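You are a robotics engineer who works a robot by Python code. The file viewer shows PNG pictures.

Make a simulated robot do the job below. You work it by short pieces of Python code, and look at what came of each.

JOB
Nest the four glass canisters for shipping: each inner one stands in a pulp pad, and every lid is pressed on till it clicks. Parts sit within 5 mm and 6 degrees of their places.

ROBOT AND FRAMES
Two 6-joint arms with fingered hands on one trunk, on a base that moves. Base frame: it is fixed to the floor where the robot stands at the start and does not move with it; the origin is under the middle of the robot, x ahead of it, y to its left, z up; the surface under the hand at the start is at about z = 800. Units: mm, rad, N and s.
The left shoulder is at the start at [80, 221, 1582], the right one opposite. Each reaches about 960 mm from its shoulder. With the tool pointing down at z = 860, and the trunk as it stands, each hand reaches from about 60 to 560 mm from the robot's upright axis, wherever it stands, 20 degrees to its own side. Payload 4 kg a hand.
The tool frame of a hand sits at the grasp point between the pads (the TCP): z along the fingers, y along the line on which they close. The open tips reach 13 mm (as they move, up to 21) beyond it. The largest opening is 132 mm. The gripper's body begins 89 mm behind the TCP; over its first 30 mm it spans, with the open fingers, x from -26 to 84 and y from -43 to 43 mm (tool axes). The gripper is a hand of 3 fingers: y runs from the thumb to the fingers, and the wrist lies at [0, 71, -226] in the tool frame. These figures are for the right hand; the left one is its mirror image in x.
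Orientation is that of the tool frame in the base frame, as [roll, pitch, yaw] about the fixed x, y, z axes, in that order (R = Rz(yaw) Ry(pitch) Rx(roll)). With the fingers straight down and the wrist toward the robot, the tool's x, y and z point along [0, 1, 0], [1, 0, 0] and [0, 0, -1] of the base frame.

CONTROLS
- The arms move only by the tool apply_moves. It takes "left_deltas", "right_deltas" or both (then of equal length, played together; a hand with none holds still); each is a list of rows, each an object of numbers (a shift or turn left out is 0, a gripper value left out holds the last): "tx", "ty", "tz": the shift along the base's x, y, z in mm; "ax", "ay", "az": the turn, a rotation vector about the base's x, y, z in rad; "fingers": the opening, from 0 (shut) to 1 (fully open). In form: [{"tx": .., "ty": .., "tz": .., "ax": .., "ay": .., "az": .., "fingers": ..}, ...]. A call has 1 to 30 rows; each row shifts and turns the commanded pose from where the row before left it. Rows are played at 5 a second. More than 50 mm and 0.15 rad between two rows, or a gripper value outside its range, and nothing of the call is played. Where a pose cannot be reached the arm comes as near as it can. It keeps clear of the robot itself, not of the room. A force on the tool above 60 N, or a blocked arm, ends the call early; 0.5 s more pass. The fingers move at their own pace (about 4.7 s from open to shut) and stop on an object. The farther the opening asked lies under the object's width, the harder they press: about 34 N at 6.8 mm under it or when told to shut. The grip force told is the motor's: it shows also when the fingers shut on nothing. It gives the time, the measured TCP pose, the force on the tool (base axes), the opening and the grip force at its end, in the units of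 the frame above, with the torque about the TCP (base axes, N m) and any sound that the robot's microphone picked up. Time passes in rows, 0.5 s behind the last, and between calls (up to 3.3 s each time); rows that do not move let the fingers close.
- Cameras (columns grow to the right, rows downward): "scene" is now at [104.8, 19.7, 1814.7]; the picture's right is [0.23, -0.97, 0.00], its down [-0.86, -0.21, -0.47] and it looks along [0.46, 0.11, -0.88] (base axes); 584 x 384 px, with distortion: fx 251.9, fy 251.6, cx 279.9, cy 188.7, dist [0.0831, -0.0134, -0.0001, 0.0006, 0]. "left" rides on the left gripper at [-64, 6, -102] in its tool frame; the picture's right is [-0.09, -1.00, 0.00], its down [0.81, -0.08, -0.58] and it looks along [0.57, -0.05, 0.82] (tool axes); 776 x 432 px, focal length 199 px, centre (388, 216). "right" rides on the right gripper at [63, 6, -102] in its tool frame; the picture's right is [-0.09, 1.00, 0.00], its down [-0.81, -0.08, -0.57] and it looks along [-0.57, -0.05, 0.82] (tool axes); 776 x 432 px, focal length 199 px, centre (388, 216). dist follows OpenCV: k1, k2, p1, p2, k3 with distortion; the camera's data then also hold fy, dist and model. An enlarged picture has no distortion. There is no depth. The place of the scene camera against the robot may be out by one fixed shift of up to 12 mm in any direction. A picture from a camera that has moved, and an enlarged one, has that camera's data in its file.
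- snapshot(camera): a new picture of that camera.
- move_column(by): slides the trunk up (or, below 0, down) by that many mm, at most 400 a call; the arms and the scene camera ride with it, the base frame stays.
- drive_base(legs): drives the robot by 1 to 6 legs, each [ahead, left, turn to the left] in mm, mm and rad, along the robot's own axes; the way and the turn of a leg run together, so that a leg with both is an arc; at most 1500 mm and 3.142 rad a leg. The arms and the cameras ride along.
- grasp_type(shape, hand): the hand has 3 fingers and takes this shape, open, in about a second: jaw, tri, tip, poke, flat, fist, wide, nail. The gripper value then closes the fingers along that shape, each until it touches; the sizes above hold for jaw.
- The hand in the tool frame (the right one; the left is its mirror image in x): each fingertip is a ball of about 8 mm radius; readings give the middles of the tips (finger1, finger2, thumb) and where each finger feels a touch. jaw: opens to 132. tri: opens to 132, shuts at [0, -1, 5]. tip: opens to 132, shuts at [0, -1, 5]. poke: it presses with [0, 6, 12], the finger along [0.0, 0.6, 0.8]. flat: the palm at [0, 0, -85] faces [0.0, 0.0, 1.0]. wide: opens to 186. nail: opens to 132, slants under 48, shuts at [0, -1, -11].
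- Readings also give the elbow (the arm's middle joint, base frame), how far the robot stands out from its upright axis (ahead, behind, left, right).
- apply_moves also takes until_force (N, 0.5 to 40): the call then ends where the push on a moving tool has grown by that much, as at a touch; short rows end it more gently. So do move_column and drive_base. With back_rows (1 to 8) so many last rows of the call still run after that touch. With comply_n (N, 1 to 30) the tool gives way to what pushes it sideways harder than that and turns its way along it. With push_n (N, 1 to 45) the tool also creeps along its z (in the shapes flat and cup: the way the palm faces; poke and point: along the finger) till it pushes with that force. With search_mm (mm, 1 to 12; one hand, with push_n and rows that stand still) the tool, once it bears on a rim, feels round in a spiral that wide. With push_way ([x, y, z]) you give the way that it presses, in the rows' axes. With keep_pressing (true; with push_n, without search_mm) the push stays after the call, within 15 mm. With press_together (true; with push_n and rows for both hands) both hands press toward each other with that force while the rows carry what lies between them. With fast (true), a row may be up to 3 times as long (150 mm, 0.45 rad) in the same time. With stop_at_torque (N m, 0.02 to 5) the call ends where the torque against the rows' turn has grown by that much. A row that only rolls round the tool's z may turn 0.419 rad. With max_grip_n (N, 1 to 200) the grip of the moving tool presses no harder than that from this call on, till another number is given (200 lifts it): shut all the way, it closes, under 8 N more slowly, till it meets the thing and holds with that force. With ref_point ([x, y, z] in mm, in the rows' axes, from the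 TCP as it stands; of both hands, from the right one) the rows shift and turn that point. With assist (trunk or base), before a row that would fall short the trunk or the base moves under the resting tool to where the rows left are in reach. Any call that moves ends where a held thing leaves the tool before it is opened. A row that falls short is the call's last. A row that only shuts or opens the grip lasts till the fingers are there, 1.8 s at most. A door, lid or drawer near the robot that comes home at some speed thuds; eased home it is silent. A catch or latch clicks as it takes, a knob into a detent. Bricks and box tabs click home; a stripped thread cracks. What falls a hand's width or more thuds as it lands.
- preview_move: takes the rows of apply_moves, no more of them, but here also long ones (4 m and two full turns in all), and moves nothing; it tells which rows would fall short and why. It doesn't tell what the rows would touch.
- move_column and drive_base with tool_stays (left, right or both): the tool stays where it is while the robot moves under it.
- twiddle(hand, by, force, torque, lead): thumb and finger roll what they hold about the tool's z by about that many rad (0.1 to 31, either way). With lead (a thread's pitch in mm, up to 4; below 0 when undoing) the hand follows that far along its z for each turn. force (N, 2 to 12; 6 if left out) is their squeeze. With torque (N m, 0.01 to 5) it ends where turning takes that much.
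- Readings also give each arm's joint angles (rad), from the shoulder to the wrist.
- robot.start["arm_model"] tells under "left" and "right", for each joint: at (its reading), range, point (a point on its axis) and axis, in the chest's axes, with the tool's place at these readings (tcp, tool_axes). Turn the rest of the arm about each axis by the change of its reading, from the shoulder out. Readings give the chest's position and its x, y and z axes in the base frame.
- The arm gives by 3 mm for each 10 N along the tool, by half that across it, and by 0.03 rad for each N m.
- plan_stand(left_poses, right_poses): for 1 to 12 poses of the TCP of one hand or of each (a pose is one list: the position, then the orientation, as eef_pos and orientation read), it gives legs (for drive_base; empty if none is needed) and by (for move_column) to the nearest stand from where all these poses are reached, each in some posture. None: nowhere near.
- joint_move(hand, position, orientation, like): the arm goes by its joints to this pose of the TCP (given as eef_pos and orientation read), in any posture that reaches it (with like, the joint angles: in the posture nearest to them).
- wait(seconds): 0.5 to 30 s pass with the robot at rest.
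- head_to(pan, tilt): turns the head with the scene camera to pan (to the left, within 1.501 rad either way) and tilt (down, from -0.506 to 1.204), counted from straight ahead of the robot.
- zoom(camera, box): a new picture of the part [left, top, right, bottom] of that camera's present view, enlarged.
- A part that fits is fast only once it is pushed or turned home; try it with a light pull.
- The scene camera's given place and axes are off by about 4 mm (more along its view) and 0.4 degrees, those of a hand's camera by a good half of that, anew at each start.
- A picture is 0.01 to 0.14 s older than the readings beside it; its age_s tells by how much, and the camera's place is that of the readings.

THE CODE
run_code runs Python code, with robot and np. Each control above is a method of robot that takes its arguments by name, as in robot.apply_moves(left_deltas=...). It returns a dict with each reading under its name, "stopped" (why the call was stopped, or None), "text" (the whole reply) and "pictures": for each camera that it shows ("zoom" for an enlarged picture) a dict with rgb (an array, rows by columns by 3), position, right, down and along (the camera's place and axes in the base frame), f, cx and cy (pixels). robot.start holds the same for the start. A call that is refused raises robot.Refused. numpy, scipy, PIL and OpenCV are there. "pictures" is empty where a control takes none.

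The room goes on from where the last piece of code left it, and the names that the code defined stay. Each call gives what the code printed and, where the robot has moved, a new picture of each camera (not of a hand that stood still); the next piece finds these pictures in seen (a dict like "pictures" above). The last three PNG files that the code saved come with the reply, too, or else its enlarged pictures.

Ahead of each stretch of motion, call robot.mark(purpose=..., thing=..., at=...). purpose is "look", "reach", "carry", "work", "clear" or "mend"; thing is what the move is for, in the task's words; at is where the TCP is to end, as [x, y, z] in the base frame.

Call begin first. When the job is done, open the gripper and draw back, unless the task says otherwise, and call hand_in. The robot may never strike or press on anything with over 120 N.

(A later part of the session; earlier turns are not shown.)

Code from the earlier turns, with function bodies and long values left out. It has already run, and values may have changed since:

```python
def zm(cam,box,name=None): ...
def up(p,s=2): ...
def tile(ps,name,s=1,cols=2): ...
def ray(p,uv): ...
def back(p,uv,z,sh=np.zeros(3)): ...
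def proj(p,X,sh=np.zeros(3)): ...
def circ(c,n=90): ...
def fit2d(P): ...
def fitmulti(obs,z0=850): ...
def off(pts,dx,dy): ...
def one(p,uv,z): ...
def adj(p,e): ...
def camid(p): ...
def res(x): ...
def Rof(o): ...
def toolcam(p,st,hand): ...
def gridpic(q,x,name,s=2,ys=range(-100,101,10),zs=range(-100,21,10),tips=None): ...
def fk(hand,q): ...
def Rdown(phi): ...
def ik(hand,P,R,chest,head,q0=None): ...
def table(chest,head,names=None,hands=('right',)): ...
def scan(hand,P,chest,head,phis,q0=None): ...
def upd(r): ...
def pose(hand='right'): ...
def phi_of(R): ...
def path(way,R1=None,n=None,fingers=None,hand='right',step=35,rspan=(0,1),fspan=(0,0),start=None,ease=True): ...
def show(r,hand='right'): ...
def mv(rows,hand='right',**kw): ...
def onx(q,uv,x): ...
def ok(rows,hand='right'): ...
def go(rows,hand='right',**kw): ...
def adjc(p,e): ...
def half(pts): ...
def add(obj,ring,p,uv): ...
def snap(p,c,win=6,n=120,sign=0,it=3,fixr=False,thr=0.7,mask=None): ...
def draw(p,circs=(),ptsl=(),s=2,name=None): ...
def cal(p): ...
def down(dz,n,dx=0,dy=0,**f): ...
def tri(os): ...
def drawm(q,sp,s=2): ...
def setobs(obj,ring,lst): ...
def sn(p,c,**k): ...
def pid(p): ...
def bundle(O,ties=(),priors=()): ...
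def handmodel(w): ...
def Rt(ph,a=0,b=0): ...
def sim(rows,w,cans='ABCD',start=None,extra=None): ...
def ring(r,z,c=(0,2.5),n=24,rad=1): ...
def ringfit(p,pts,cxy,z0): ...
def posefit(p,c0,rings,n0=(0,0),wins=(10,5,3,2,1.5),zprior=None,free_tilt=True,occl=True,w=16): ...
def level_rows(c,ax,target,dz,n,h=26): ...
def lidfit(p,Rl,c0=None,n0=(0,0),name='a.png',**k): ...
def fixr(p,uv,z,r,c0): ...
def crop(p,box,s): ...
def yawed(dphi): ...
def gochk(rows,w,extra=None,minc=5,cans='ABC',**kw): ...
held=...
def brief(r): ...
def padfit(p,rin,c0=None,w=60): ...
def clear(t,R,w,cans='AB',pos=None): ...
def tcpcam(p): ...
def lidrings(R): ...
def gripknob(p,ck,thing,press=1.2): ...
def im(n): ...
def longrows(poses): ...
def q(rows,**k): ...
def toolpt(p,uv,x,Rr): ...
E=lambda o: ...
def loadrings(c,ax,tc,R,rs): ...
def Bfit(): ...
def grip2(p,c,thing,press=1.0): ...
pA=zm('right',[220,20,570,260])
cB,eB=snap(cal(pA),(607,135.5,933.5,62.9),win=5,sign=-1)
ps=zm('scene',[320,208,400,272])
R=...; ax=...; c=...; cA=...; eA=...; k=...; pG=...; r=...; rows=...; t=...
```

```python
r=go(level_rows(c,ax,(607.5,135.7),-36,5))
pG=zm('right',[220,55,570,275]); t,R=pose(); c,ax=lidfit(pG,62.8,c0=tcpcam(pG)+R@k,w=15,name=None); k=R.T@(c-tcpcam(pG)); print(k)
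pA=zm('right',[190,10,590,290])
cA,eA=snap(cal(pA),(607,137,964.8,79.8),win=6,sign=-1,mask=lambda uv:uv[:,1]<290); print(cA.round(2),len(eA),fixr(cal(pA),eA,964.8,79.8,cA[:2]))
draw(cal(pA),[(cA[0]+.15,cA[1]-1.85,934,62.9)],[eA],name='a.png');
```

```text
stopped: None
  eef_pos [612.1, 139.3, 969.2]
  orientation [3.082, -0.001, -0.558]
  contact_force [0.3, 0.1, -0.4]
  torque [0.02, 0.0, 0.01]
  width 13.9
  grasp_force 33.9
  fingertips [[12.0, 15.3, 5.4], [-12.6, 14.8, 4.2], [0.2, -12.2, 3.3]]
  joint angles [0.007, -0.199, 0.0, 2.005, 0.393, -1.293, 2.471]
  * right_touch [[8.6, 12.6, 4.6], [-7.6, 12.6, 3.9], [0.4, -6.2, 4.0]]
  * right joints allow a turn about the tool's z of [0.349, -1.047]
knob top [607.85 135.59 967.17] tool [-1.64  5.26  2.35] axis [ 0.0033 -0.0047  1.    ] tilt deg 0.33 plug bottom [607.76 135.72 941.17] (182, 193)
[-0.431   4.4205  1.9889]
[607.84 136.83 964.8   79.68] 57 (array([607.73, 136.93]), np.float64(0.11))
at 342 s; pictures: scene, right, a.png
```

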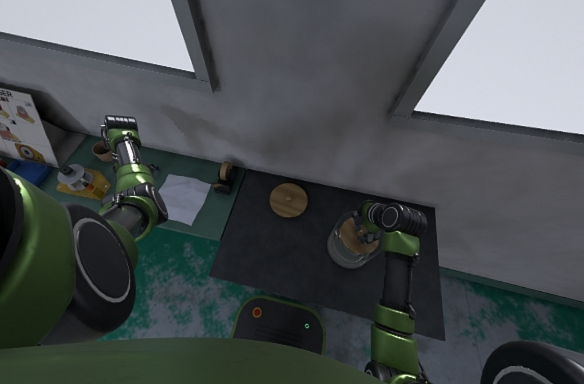

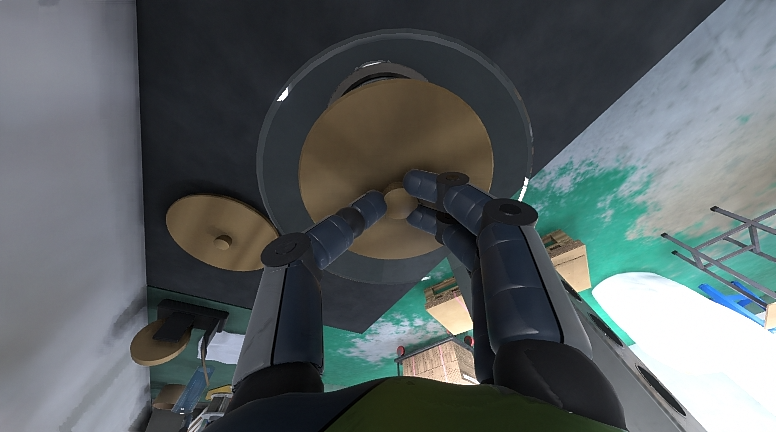

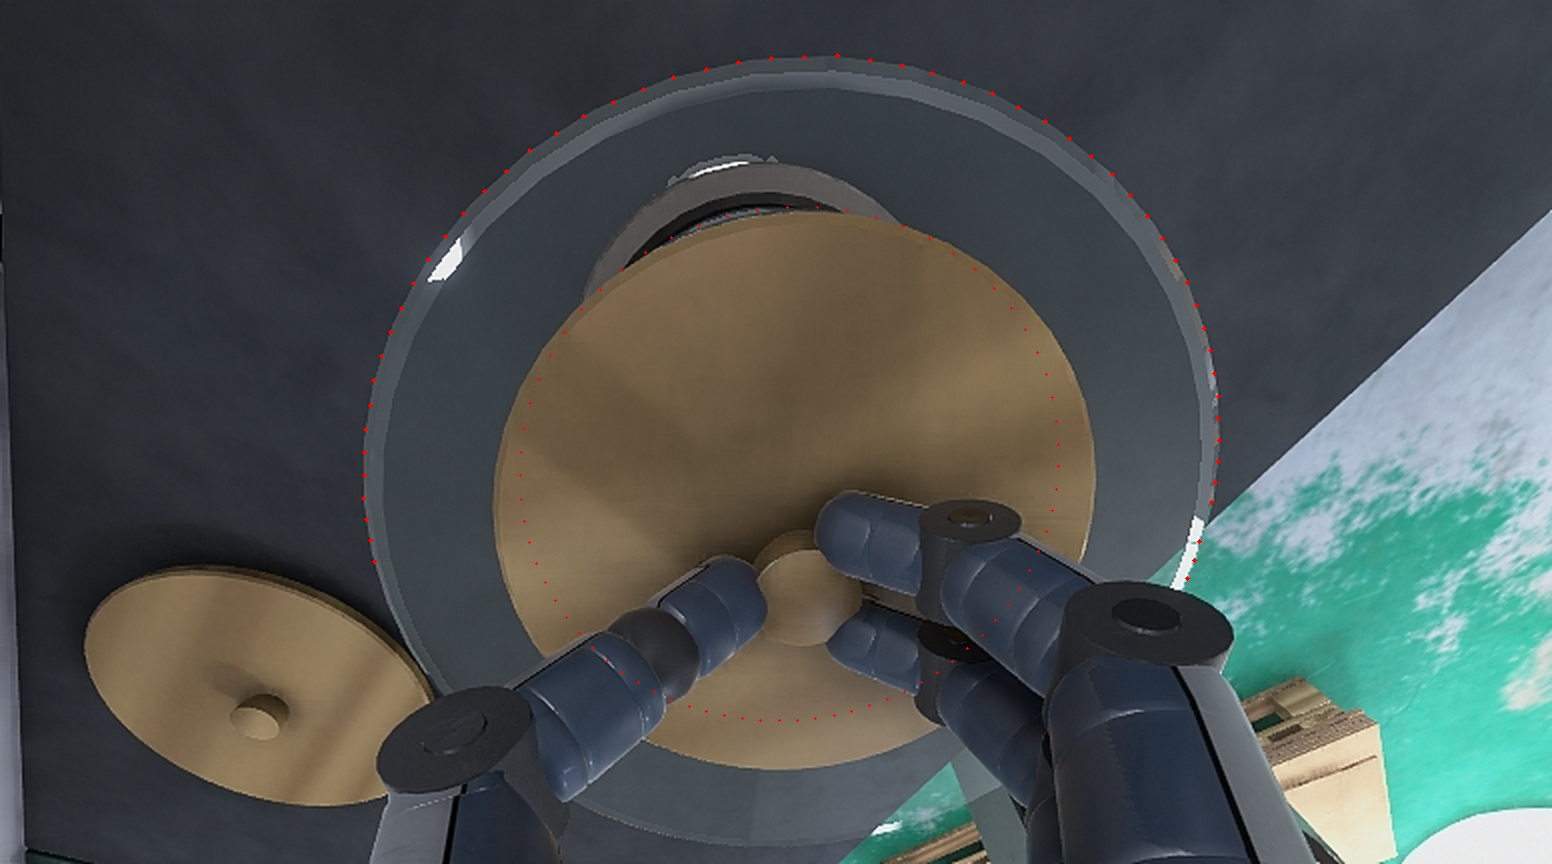

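```python
r=go(down(-5,2,0.1,-0.5)+down(-12,8),until_force=4)
pG=zm('right',[220,55,570,275]); t,R=pose(); c,ax=lidfit(pG,62.8,c0=tcpcam(pG)+R@k,w=15,name=None)
if c[2]<957 and ax[2]>0.9995:
    robot.mark(purpose='work',thing='lid of the second-largest canister',at=[float(t[0]),float(t[1]),954])
    r=q(down(-12,7)+[dict(),dict()],until_force=38)
    pG=zm('right',[220,55,570,275]); t,R=pose(); c,ax=lidfit(pG,62.8,c0=tcpcam(pG)+R@k,w=15)
```

```text
stopped: stopped in row 10 (right hand): the force on the tool changed by as much as was asked; the commanded pose now lies on the row's line, as far along as the tool got
  eef_pos [610.9, 138.5, 957.8]
  orientation [3.082, -0.002, -0.558]
  contact_force [-0.4, -0.9, -0.4]
  torque [-0.01, 0.02, 0.03]
  width 14.0
  grasp_force 34.0
  fingertips [[12.0, 15.3, 5.4], [-12.6, 14.8, 4.2], [0.2, -12.2, 3.3]]
  joint angles [0.009, -0.202, 0.0, 1.972, 0.396, -1.262, 2.457]
  * right_touch [[7.9, 12.3, 5.3], [-8.2, 12.8, 3.5], [-0.2, -7.3, 3.0]]
  * right joints allow a turn about the tool's z of [0.349, -1.222]
  * stopped in row 10 (right hand) the force on the tool changed by as much as was asked; the commanded pose now lies on the row's line, as far along as the tool got
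knob top [608.12 136.75 955.57] tool [-1.43  2.82  2.4 ] axis [ 0.0021 -0.0004  1.    ] tilt deg 0.13 plug bottom [608.07 136.76 929.57] (190, 193)
346.6 [611.2, 139.2, 955.5] w 16.1 g 34.1 F [-5.18, -2.6, 21.73] T [-0.16, 0.1, -0.03] 
   tips [[12.0, 15.3, 5.4], [-11.7, 15.8, 3.6], [0.7, -11.1, 2.1]] touch [[8.2, 12.7, 7.0], [-7.9, 13.9, 5.4], [-0.6, -5.4, 4.3]] snap 
knob top [608.09 136.1  954.1 ] tool [-0.99  4.18  1.65] axis [ 0.0027 -0.0002  1.    ] tilt deg 0.15 plug bottom [608.02 136.11 928.1 ] (182, 190)
at 347 s; pictures: scene, right, a.png
```

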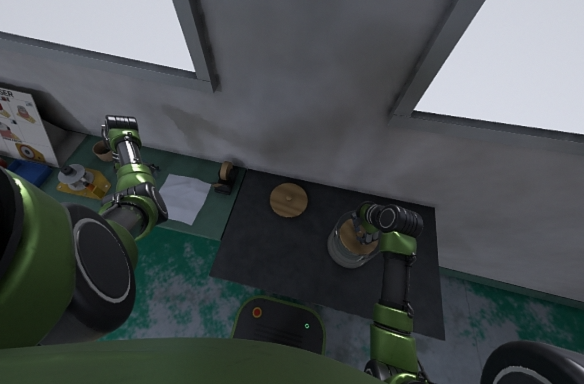

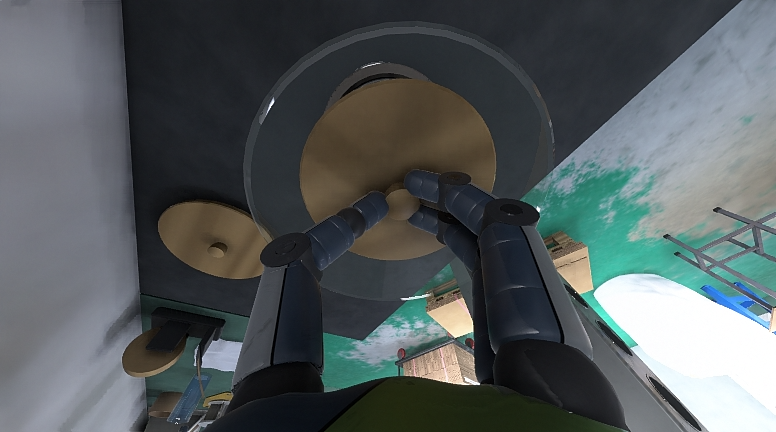

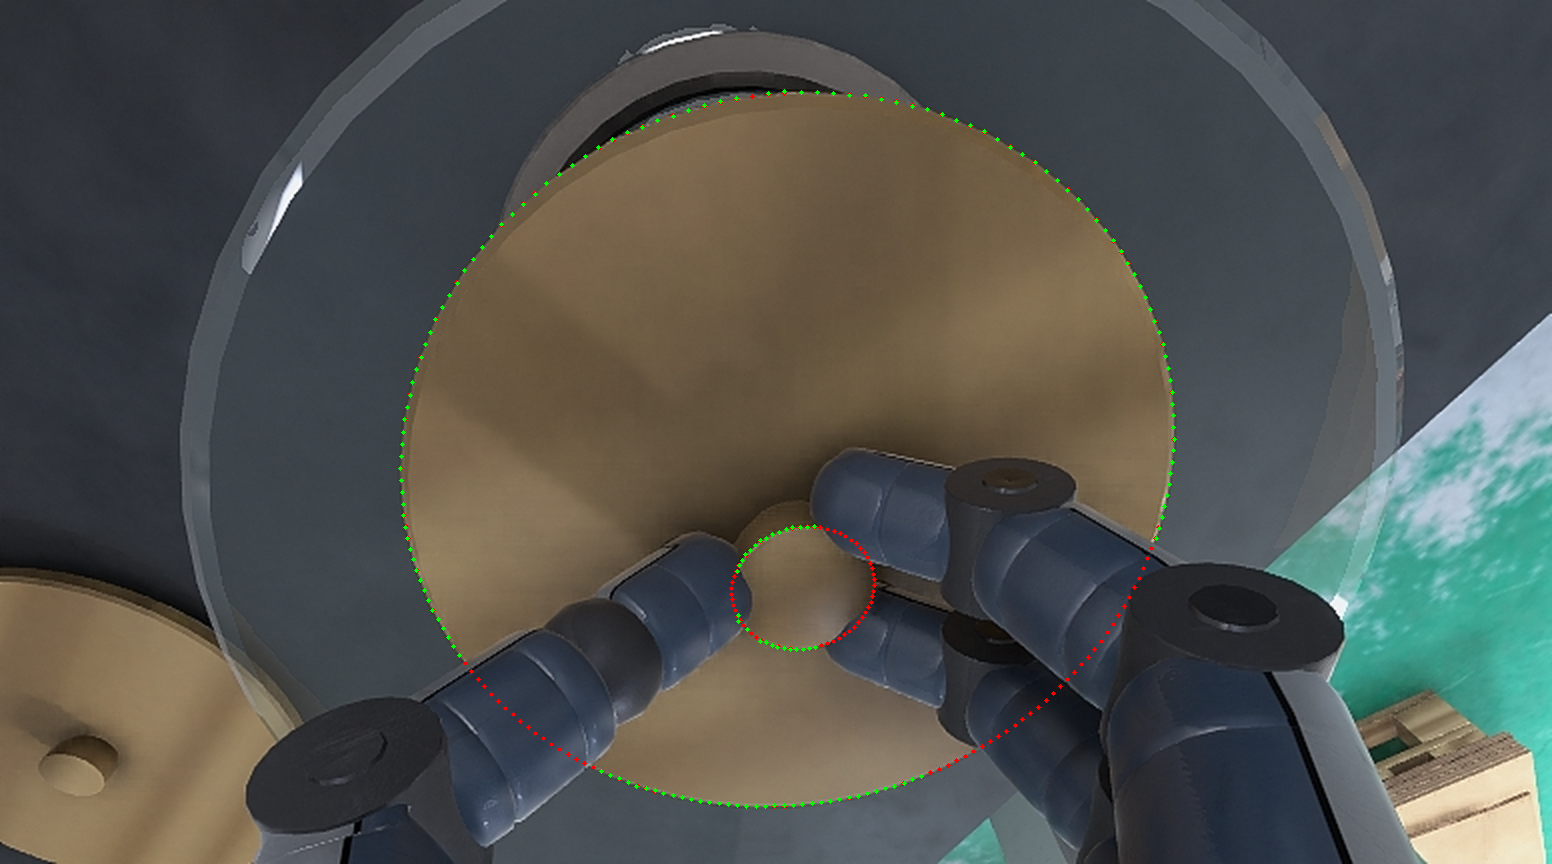

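```python
r=q(down(11.5,3)+[dict(),dict(),dict()])
for i in range(3):
    f=r['right_mean force'][2]
    if r.get('heard') or f<-2.3: break
    r=q([dict(tz=float(min(1.6,(f+3.0)/2.3))),dict(),dict(),dict()])
if not r.get('heard'):
    robot.mark(purpose='clear',thing='lid of the second-largest canister',at=[610,139,998])
    r=q([dict(tz=-1.0,fingers=0.24),dict(fingers=0.24)]+[dict(),dict()])
    t,R=pose()
    r=go(path([t+[0,0,42]],R,n=3)); brief(r)
    pA=zm('right',[220,20,570,260])
    cA,eA=snap(cal(pA),(607,137.5,964.8,79.8),win=6,sign=-1); print(cA.round(2),len(eA))
    c,ax=lidfit(pA,62.8,c0=np.array([608,136,954.]),w=31)
    ps=zm('scene',[320,208,400,272]); draw(cal(ps),[],[],name='b.png');
```

```text
347.9 [611.1, 139.7, 954.9] w 16.1 g 34.1 F [-1.26, 0.4, -3.11] T [-0.1, 0.08, -0.02] 
   tips [[12.0, 15.3, 5.4], [-11.7, 15.8, 3.6], [0.7, -11.1, 2.1]] touch [[8.3, 12.1, 4.1], [-7.6, 13.0, 4.0], [0.0, -5.9, 2.4]]  
349.3 [611.5, 139.4, 956.2] w 35.5 g 0.0 F [-0.84, -0.89, 2.65] T [0.07, -0.05, -0.01] 
   tips [[12.1, 23.2, 5.2], [-12.1, 23.8, 5.2], [-0.1, -25.6, 3.9]] touch [None, None, [-0.2, -27.8, 14.0]]  
stopped: None
  eef_pos [612.2, 140.0, 997.0]
  orientation [3.077, 0.0, -0.558]
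  contact_force [0.4, 0.7, 0.5]
  torque [0.03, -0.02, 0.04]
  width 31.7
  grasp_force 0.1
  fingertips [[12.1, 23.2, 5.2], [-12.1, 23.8, 5.2], [-0.1, -25.3, 5.4]]
  joint angles [0.005, -0.183, 0.0, 2.073, 0.38, -1.374, 2.506]
  * right joints allow a turn about the tool's z of [0.349, -1.047]
350.5 [612.2, 140.0, 997.0] w 31.7 g 0.1 F [0.4, 0.7, 0.5] T [0.03, -0.02, 0.04] 
   tips [[12.1, 23.2, 5.2], [-12.1, 23.8, 5.2], [-0.1, -25.3, 5.4]] touch None  
[607.03 137.51 964.8   80.44] 79
knob top [608.42 135.86 954.95] tool [-1.02  2.79 42.32] axis [0.0017 0.0001 1.    ] tilt deg 0.1 plug bottom [608.37 135.85 928.95] (214, 224)
at 350 s; pictures: scene, right, a.png, b.png
```

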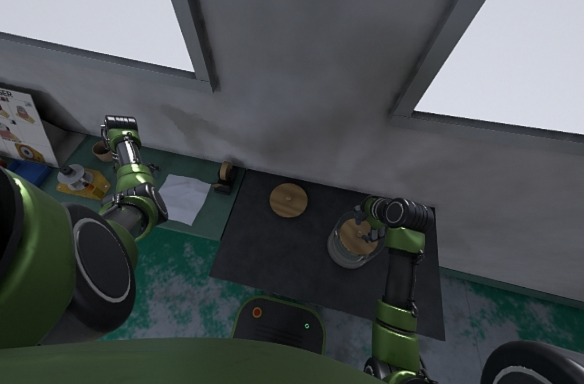

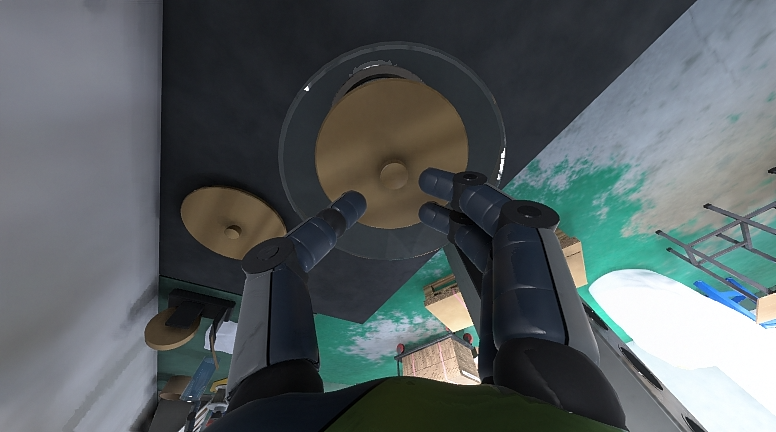

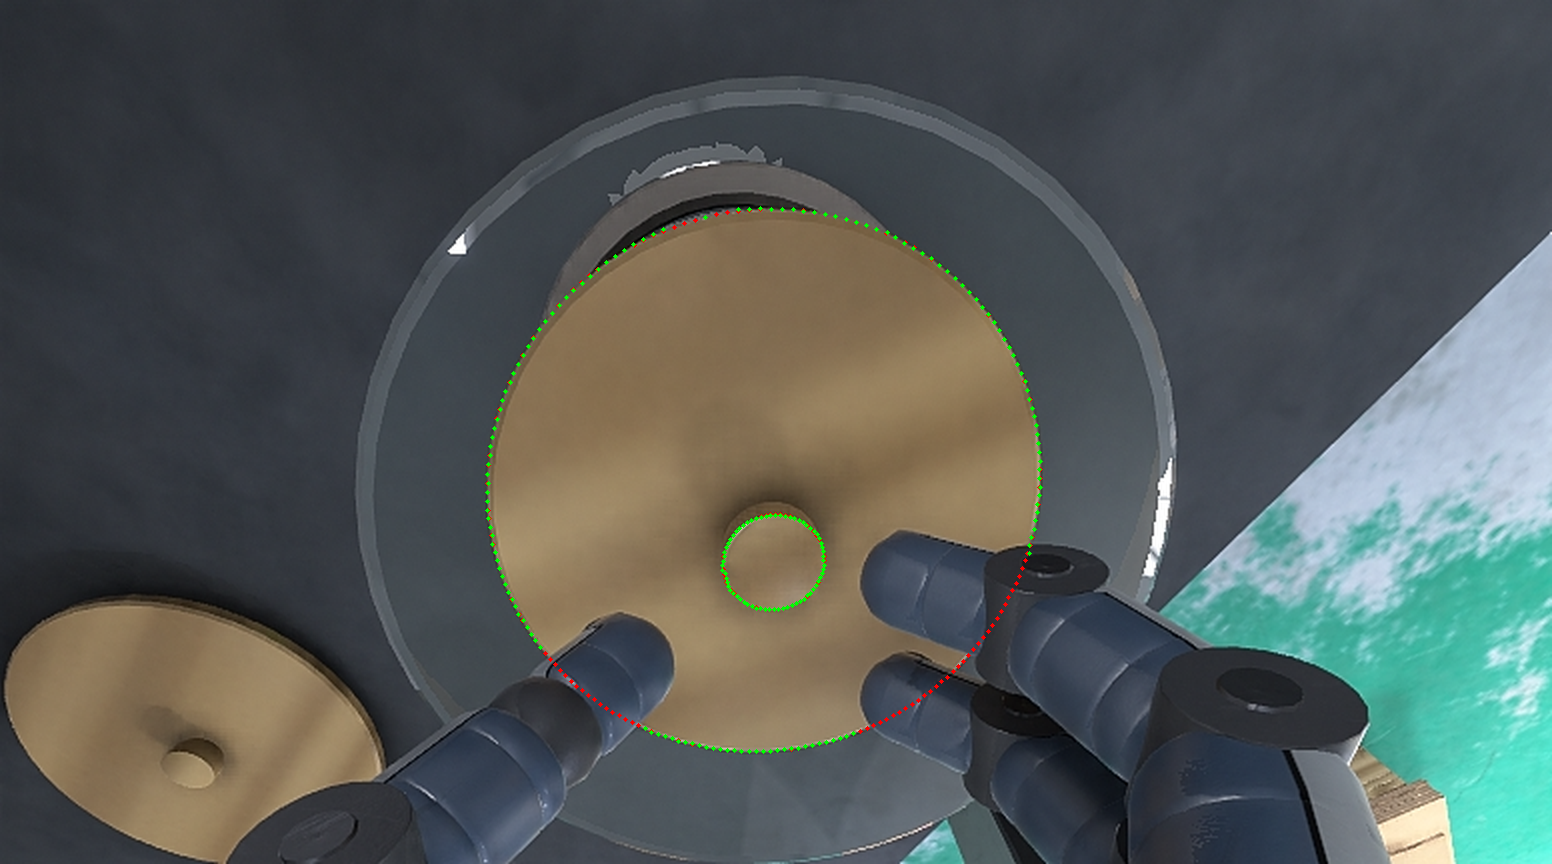

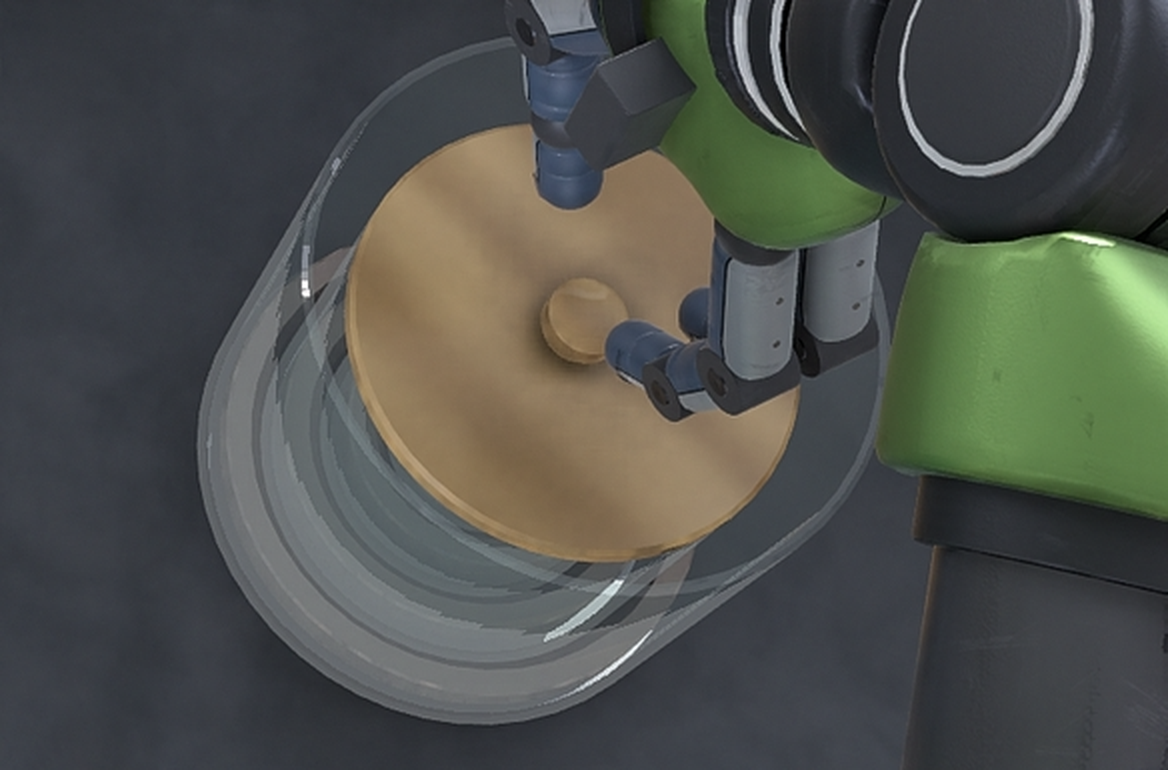

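```python
print(snap(cal(seen['right']),(643.7,433,813,79.6),win=4,sign=-1)[0].round(1))
for phi in(-122,-115,-108):
    rows=path([[620,215,1002],[634,340,965],[643,415,900],[645,436,849]],Rt(phi,-2,0),n=12,fingers=0.19)
    print(phi,sim(rows,27,'A'),robot.preview_move(right_deltas=rows+down(-27,3))['text'][:300])
```

```text
[645.7 433.4 813.   79.3]
-122 {'A': (21.2, 'f3', 3), 'wall': (57.2, 'cam', 11)} every row is in reach
right fingertips at the last pose, as now bent (base frame): [[641.0, 408.0, 818.0], [621.0, 421.0, 818.0], [657.0, 456.0, 816.0]]
-115 {'A': (21.2, 'f3', 3), 'wall': (50.7, 'cam', 11)} every row is in reach
right fingertips at the last pose, as now bent (base frame): [[644.0, 408.0, 818.0], [623.0, 418.0, 818.0], [654.0, 458.0, 816.0]]
-108 {'A': (21.2, 'f3', 3), 'wall': (44.9, 'cam', 11)} every row is in reach
right fingertips at the last pose, as now bent (base frame): [[648.0, 408.0, 818.0], [625.0, 416.0, 818.0], [651.0, 459.0, 816.0]]
at 350 s; pictures: scene
```

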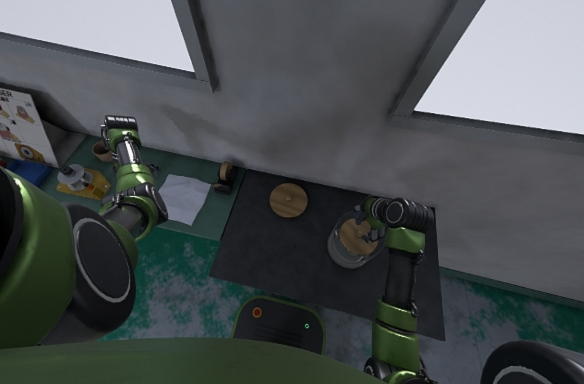

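```python
robot.mark(purpose='reach',thing='lid of the largest canister',at=[645,436,827])
rows=path([[620,215,1002],[634,340,965],[643,415,900],[645,436,849]],Rt(-116,-2,0),n=12,fingers=0.19)
r=gochk(rows,27,cans='A')
if r:
    pG=zm('right',[190,30,600,290]); c,ax=lidfit(pG,79.7,c0=np.array([644,433,826.]),w=25)
    print(tcpcam(pG))
```

```text
{'A': (21.2, 'f3', 3), 'wall': (51.6, 'cam', 11)}
stopped: None
  eef_pos [643.7, 432.7, 849.3]
  orientation [3.106, -0.005, -0.457]
  contact_force [0.1, -0.7, 0.8]
  torque [-0.01, 0.0, -0.01]
  width 23.9
  grasp_force 0.1
  fingertips [[11.5, 21.3, 6.1], [-11.5, 19.4, 4.5], [-0.4, -20.9, 3.7]]
  joint angles [-0.527, 0.417, 0.0, 0.89, 0.223, -0.665, 2.78]
  * right joints allow a turn about the tool's z of [0.0, -1.047]
knob top [645.46 432.38 830.96] tool [ 1.63 -1.15 18.32] axis [-0.0026  0.0039  1.    ] tilt deg 0.27 plug bottom [645.53 432.28 804.96] (250, 253)
[644.106  434.5033 849.8524]
at 353 s; pictures: scene, right, a.png
```

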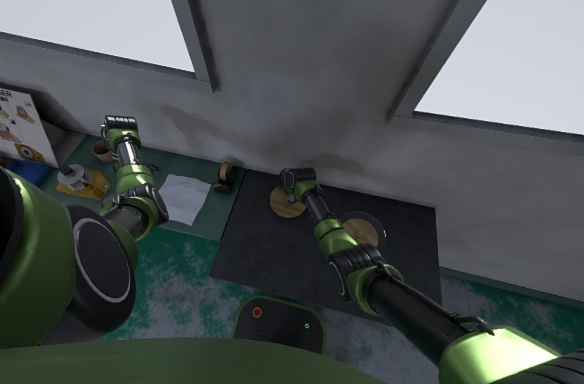

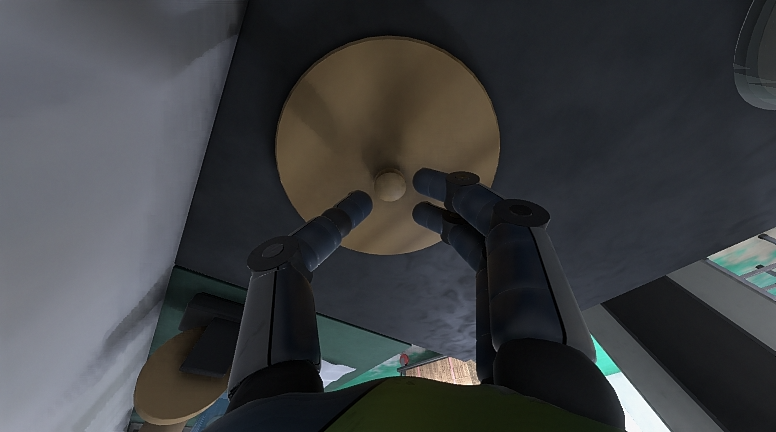

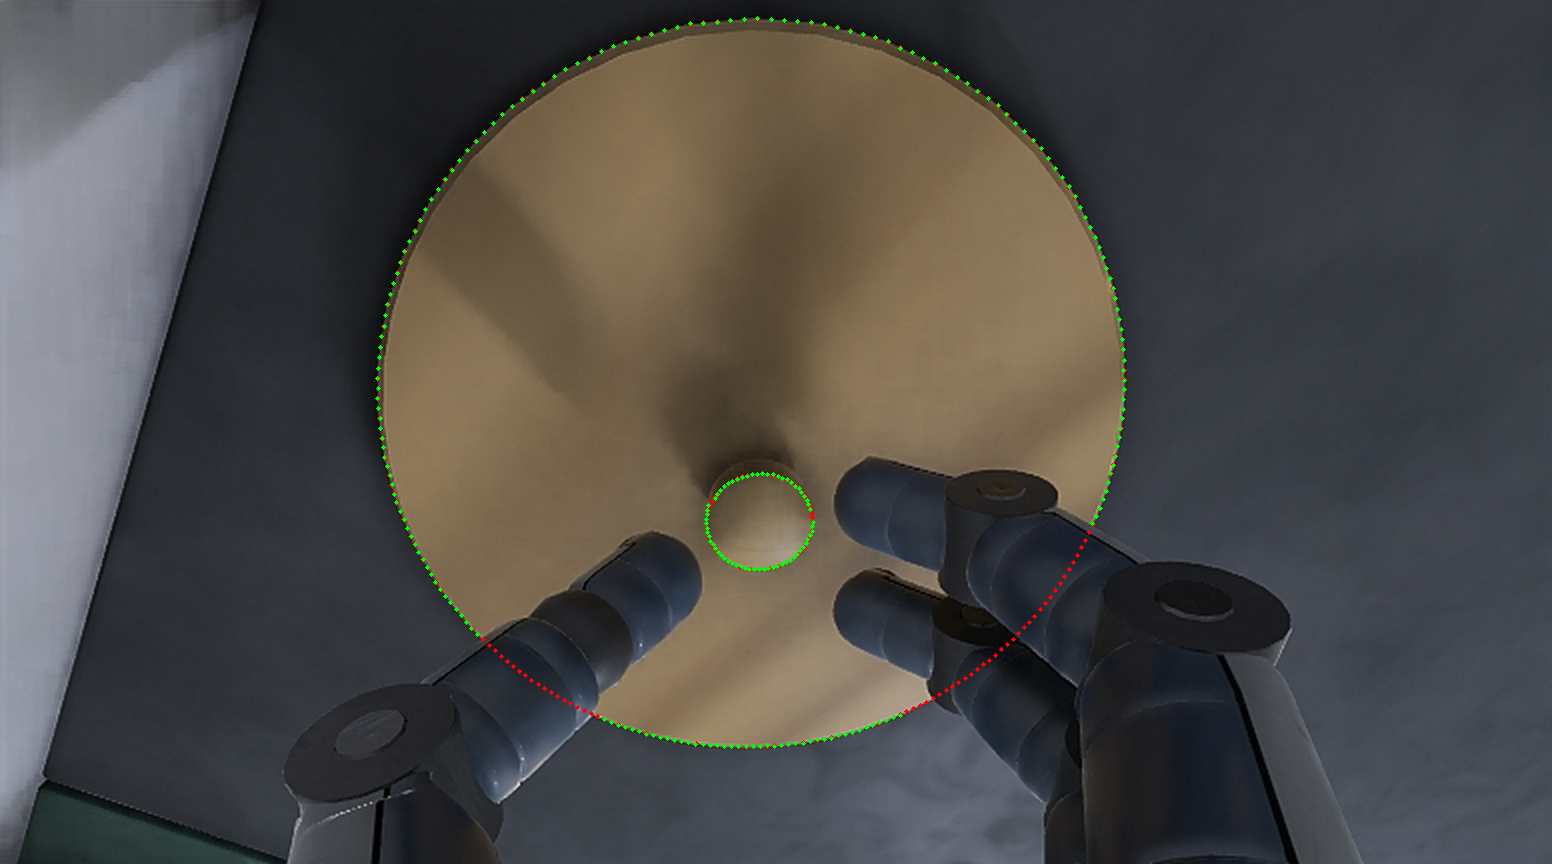

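```python
r=grip2(pG,c,'lid of the largest canister',press=1.5)
pG=zm('right',[170,15,610,305]); t,R=pose(); c,ax=lidfit(pG,79.7,c0=tcpcam(pG)+R@[0,2.5,1.5],w=15); k=R.T@(c-tcpcam(pG)); print(k)
```

```text
shift [  2.2  -0.  -18. ]
stopped: stopped in row 11 (right hand): the force on the tool changed by as much as was asked; the commanded pose now lies on the row's line, as far along as the tool got
  eef_pos [646.5, 434.1, 829.1]
  orientation [3.109, -0.005, -0.459]
  contact_force [-0.5, -0.8, 2.8]
  torque [0.01, -0.01, 0.01]
  width 24.4
  grasp_force 0.0
  fingertips [[11.5, 21.3, 6.1], [-11.5, 19.4, 4.5], [-0.4, -20.9, 3.7]]
  joint angles [-0.524, 0.463, 0.0, 0.752, 0.258, -0.576, 2.737]
  * right_touch [None, None, [-1.6, -23.2, 14.7]]
  * right joints allow a turn about the tool's z of [0.0, -0.698]
  * stopped in row 11 (right hand) the force on the tool changed by as much as was asked; the commanded pose now lies on the row's line, as far along as the tool got
358.1 [646.9, 435.0, 827.3] w 12.8 g 33.7 F [1.18, 0.52, 1.55] T [-0.02, 0.02, 0.02] 
   tips [[10.8, 12.4, 4.3], [-11.6, 13.6, 5.3], [0.3, -13.9, 2.3]] touch [[8.5, 9.5, 4.7], [-9.0, 10.3, 4.7], [-1.0, -7.7, 4.2]]  
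knob top [644.24 430.4  828.87] tool [-0.35  5.35 -1.39] axis [-0.0018  0.0028  1.    ] tilt deg 0.19 plug bottom [644.29 430.33 802.87] (215, 218)
[ 0.6155  5.1343 -1.3157]
at 358 s; pictures: scene, right, a.png
```

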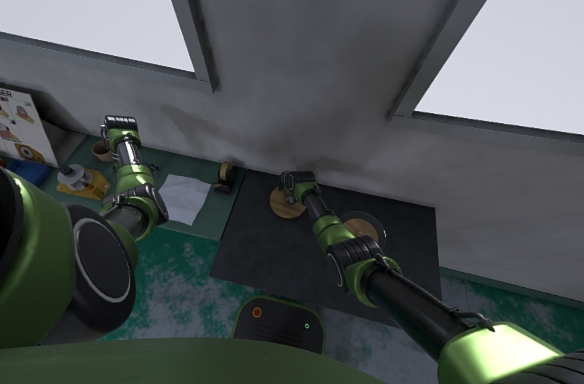

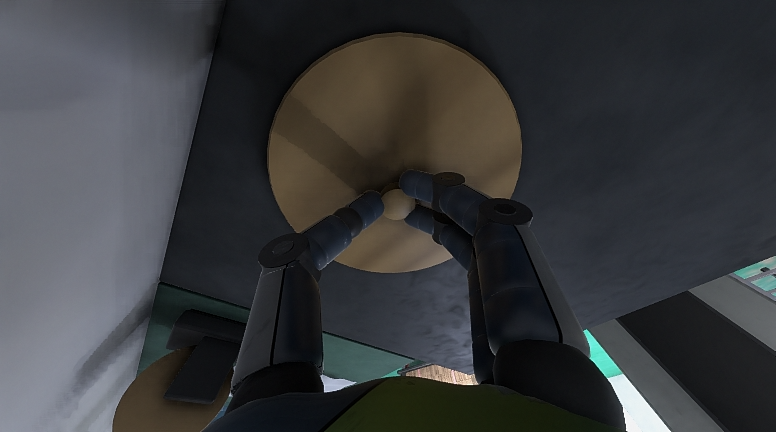

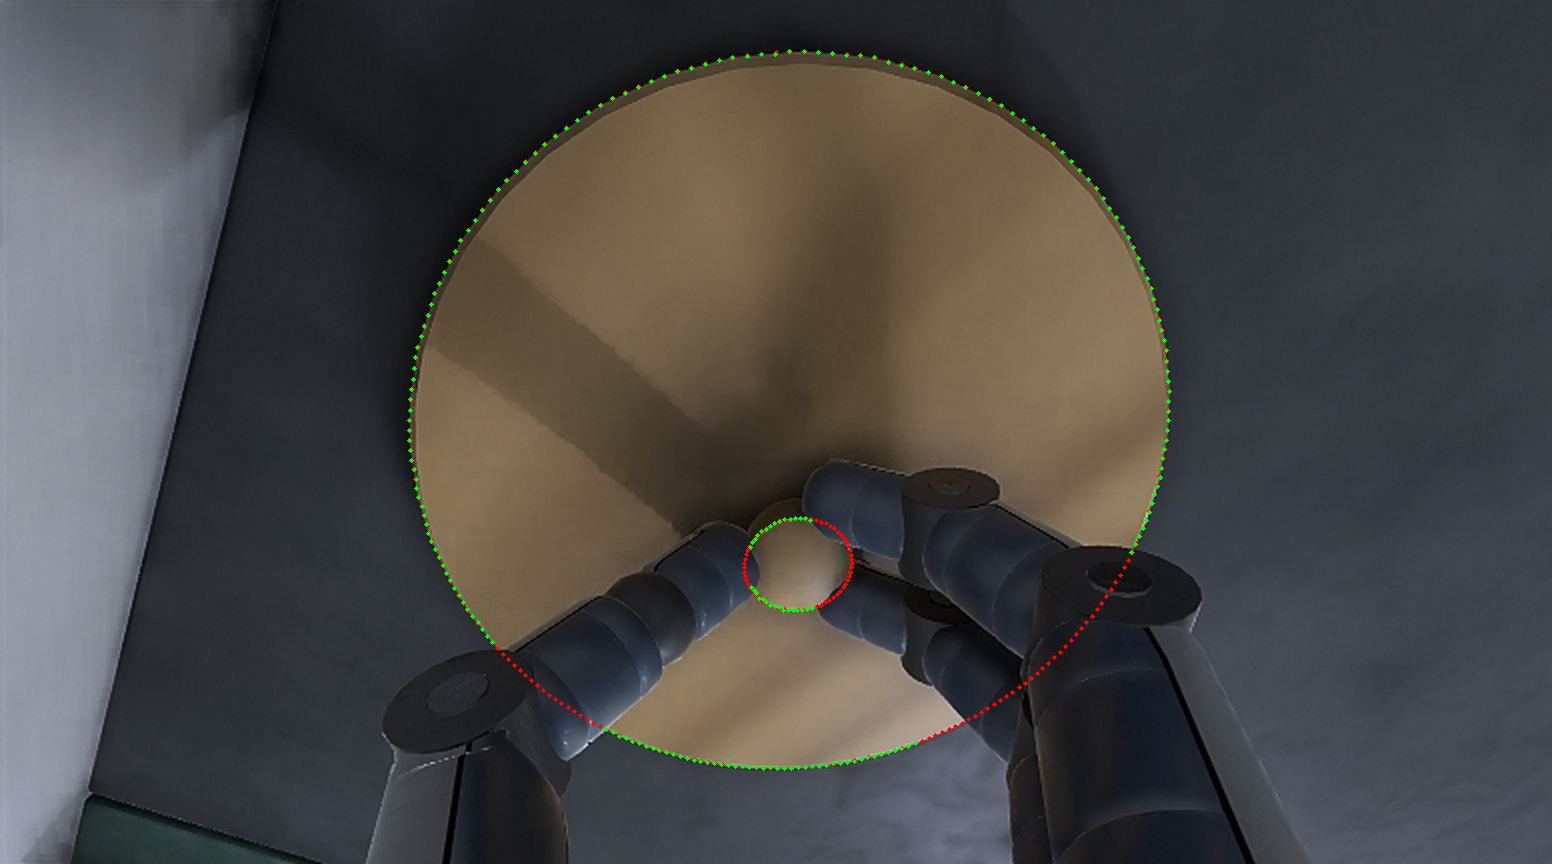

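```python
ps=zm('scene',[258,178,318,222])
pc=cal(ps)
for z,sg in((813.3,-1),(806.3,-1)):
    cc,e=snap(pc,(644,431,z,80.5),win=8,sign=sg,mask=(lambda uv:(uv[:,0]<230)&(uv[:,1]<200)) if z>810 else (lambda uv:uv[:,1]>240)); print(z,cc.round(2),len(e))
    if z>810: e1=e
P=np.r_[back(pc,e1,813.3),back(pc,e,806.3)]; print(fit2d(P))
draw(pc,[],[e1,e],name='b.png')
pk=zm('right',[365,175,432,230]); tc=tcpcam(pk)
ck,ek=snap(cal(pk),(c[0],c[1],c[2],11),win=10,sign=0,mask=lambda uv:((uv[:,1]>290)&(uv[:,0]<440))|((uv[:,1]<170)&(uv[:,0]<400))); print('knob',ck.round(2),len(ek))
draw(cal(pk),[],[ek],name='a.png')
print(lidrings(79.7))
```

```text
813.3 [644.32 431.61 813.3   79.36] 20
806.3 [644.39 431.49 806.3   79.08] 45
(array([644.5805, 431.6709, 813.3   ,  79.2991]), np.float64(0.16641890153386094))
knob [644.02 430.44 828.87  10.91] 49
[(10.95, 0, 'all'), (79.7, -14.5, 'all')]
at 358 s; pictures: b.png, a.png
```

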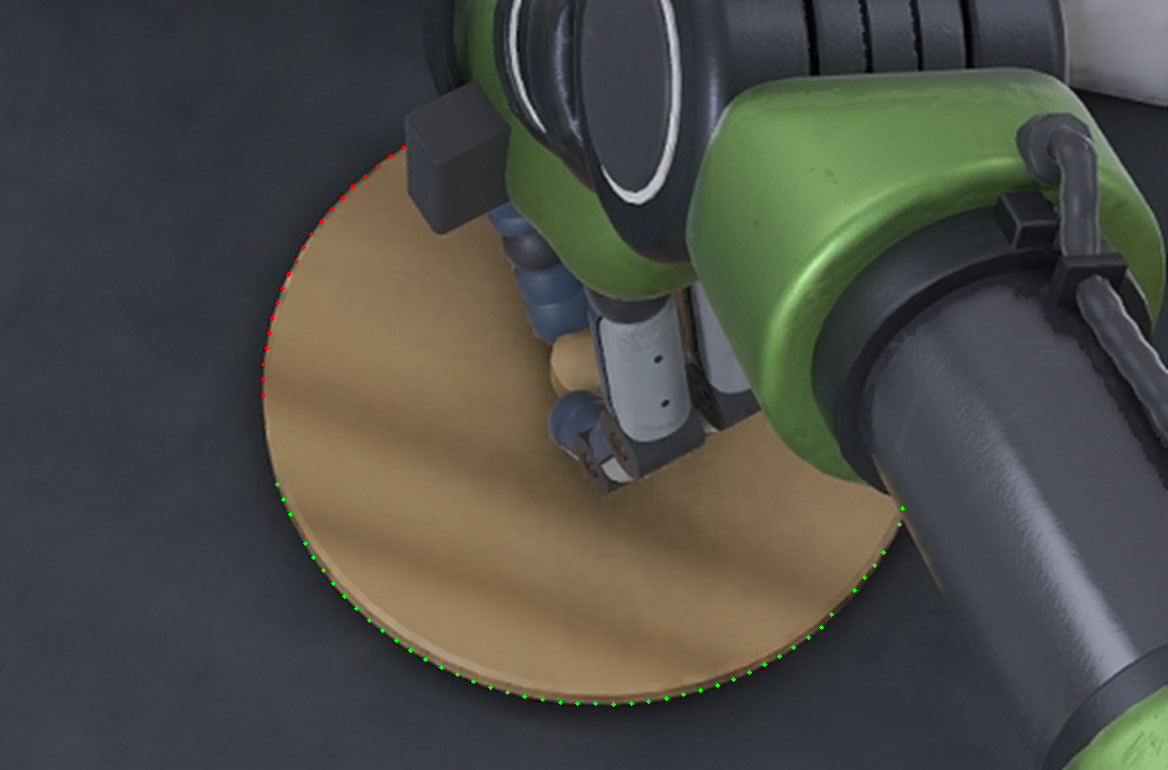

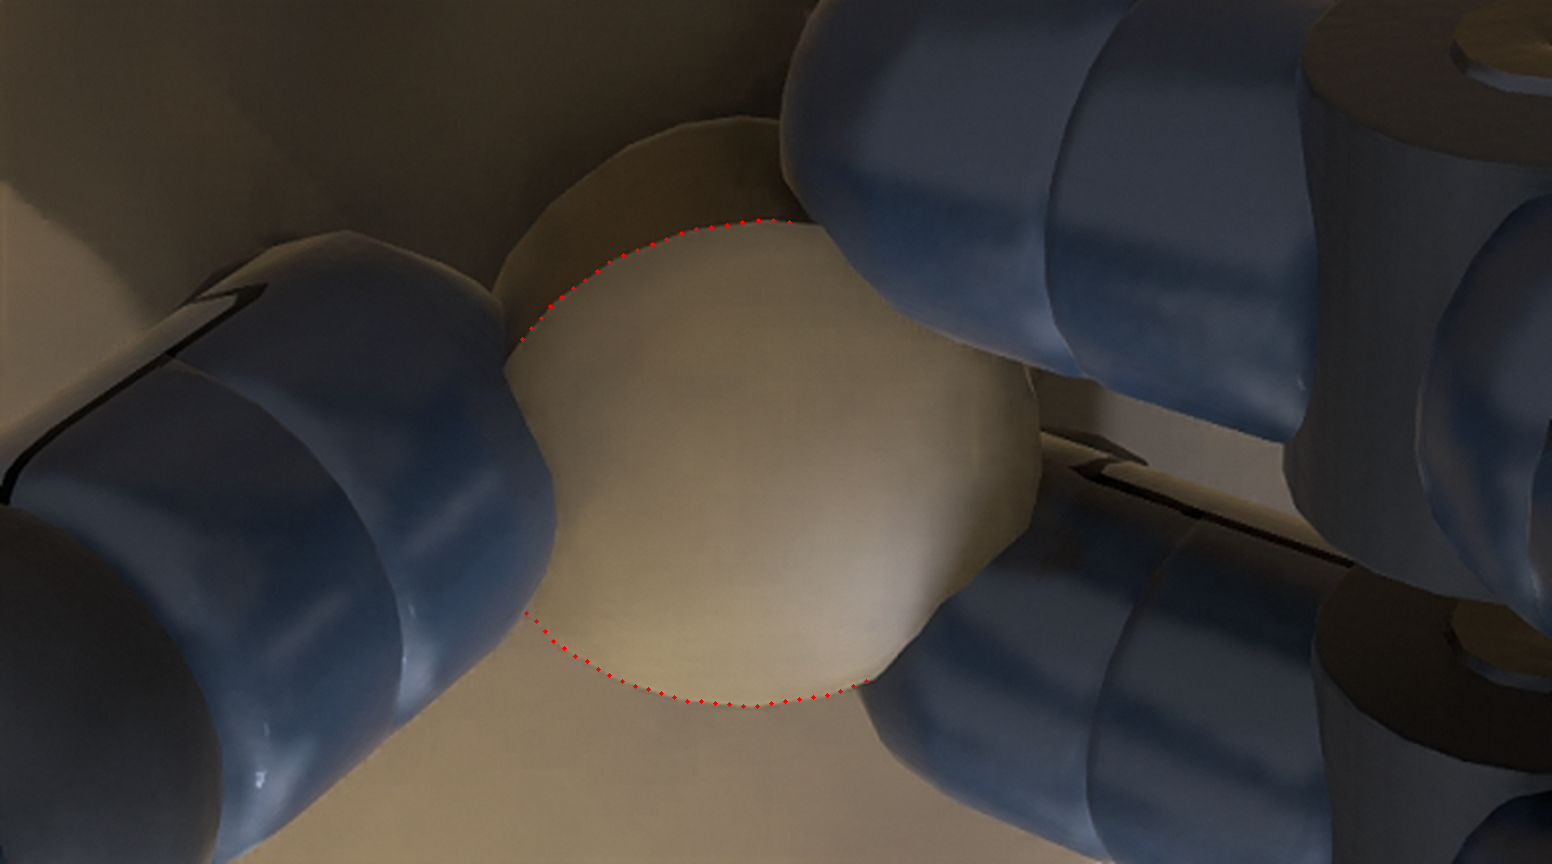

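```python
t,R=pose()
load=loadrings(c,ax,tcpcam(pG),R,[(79.7,13),(79.7,20),(76,26)])
R1=Rt(-116,-3,0); tg=np.array([607.4,137.2,1004])-R1@k
robot.mark(purpose='carry',thing='lid of the largest canister',at=[float(tg[0]),float(tg[1]),986])
rows=path([[645,428,880],[638,375,970],[627,285,1013],[615,190,1016],tg],R1,n=14)
r=gochk(rows,15,extra=load,cans='A')
if r:
    brief(r)
    pG=zm('right',[170,15,610,305]); t,R=pose(); c,ax=lidfit(pG,79.7,c0=tcpcam(pG)+R@k,w=15); k=R.T@(c-tcpcam(pG)); print(k)
    ps=zm('scene',[318,200,408,272]); draw(cal(ps),[],[],name='b.png');
```

```text
{'A': (6.9, 'load', 13), 'wall': (36.2, 'load', 0)}
stopped: None
  eef_pos [608.7, 142.1, 1001.5]
  orientation [3.095, 0.001, -0.448]
  contact_force [-0.2, 0.4, -1.2]
  torque [0.01, -0.03, 0.01]
  width 12.8
  grasp_force 33.8
  fingertips [[10.8, 12.4, 4.3], [-11.6, 13.6, 5.3], [0.3, -13.9, 2.3]]
  joint angles [0.017, -0.18, 0.0, 2.084, 0.449, -1.422, 2.402]
  * right_touch [[7.9, 10.1, 5.5], [-8.6, 9.5, 5.2], [-1.2, -8.5, 3.6]]
  * right joints allow a turn about the tool's z of [0.524, -0.873]
361.5 [608.7, 142.1, 1001.5] w 12.8 g 33.8 F [-0.2, 0.4, -1.2] T [0.01, -0.03, 0.01] 
   tips [[10.8, 12.4, 4.3], [-11.6, 13.6, 5.3], [0.3, -13.9, 2.3]] touch [[7.9, 10.1, 5.5], [-8.6, 9.5, 5.2], [-1.2, -8.5, 3.6]]  
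knob top [ 606.81  139.41 1000.41] tool [-0.53  3.19  1.24] axis [ 0.0018 -0.0057  1.    ] tilt deg 0.34 plug bottom [606.77 139.55 974.41] (215, 218)
[-0.2823  2.9752  2.152 ]
at 361 s; pictures: scene, right, a.png, b.png
```

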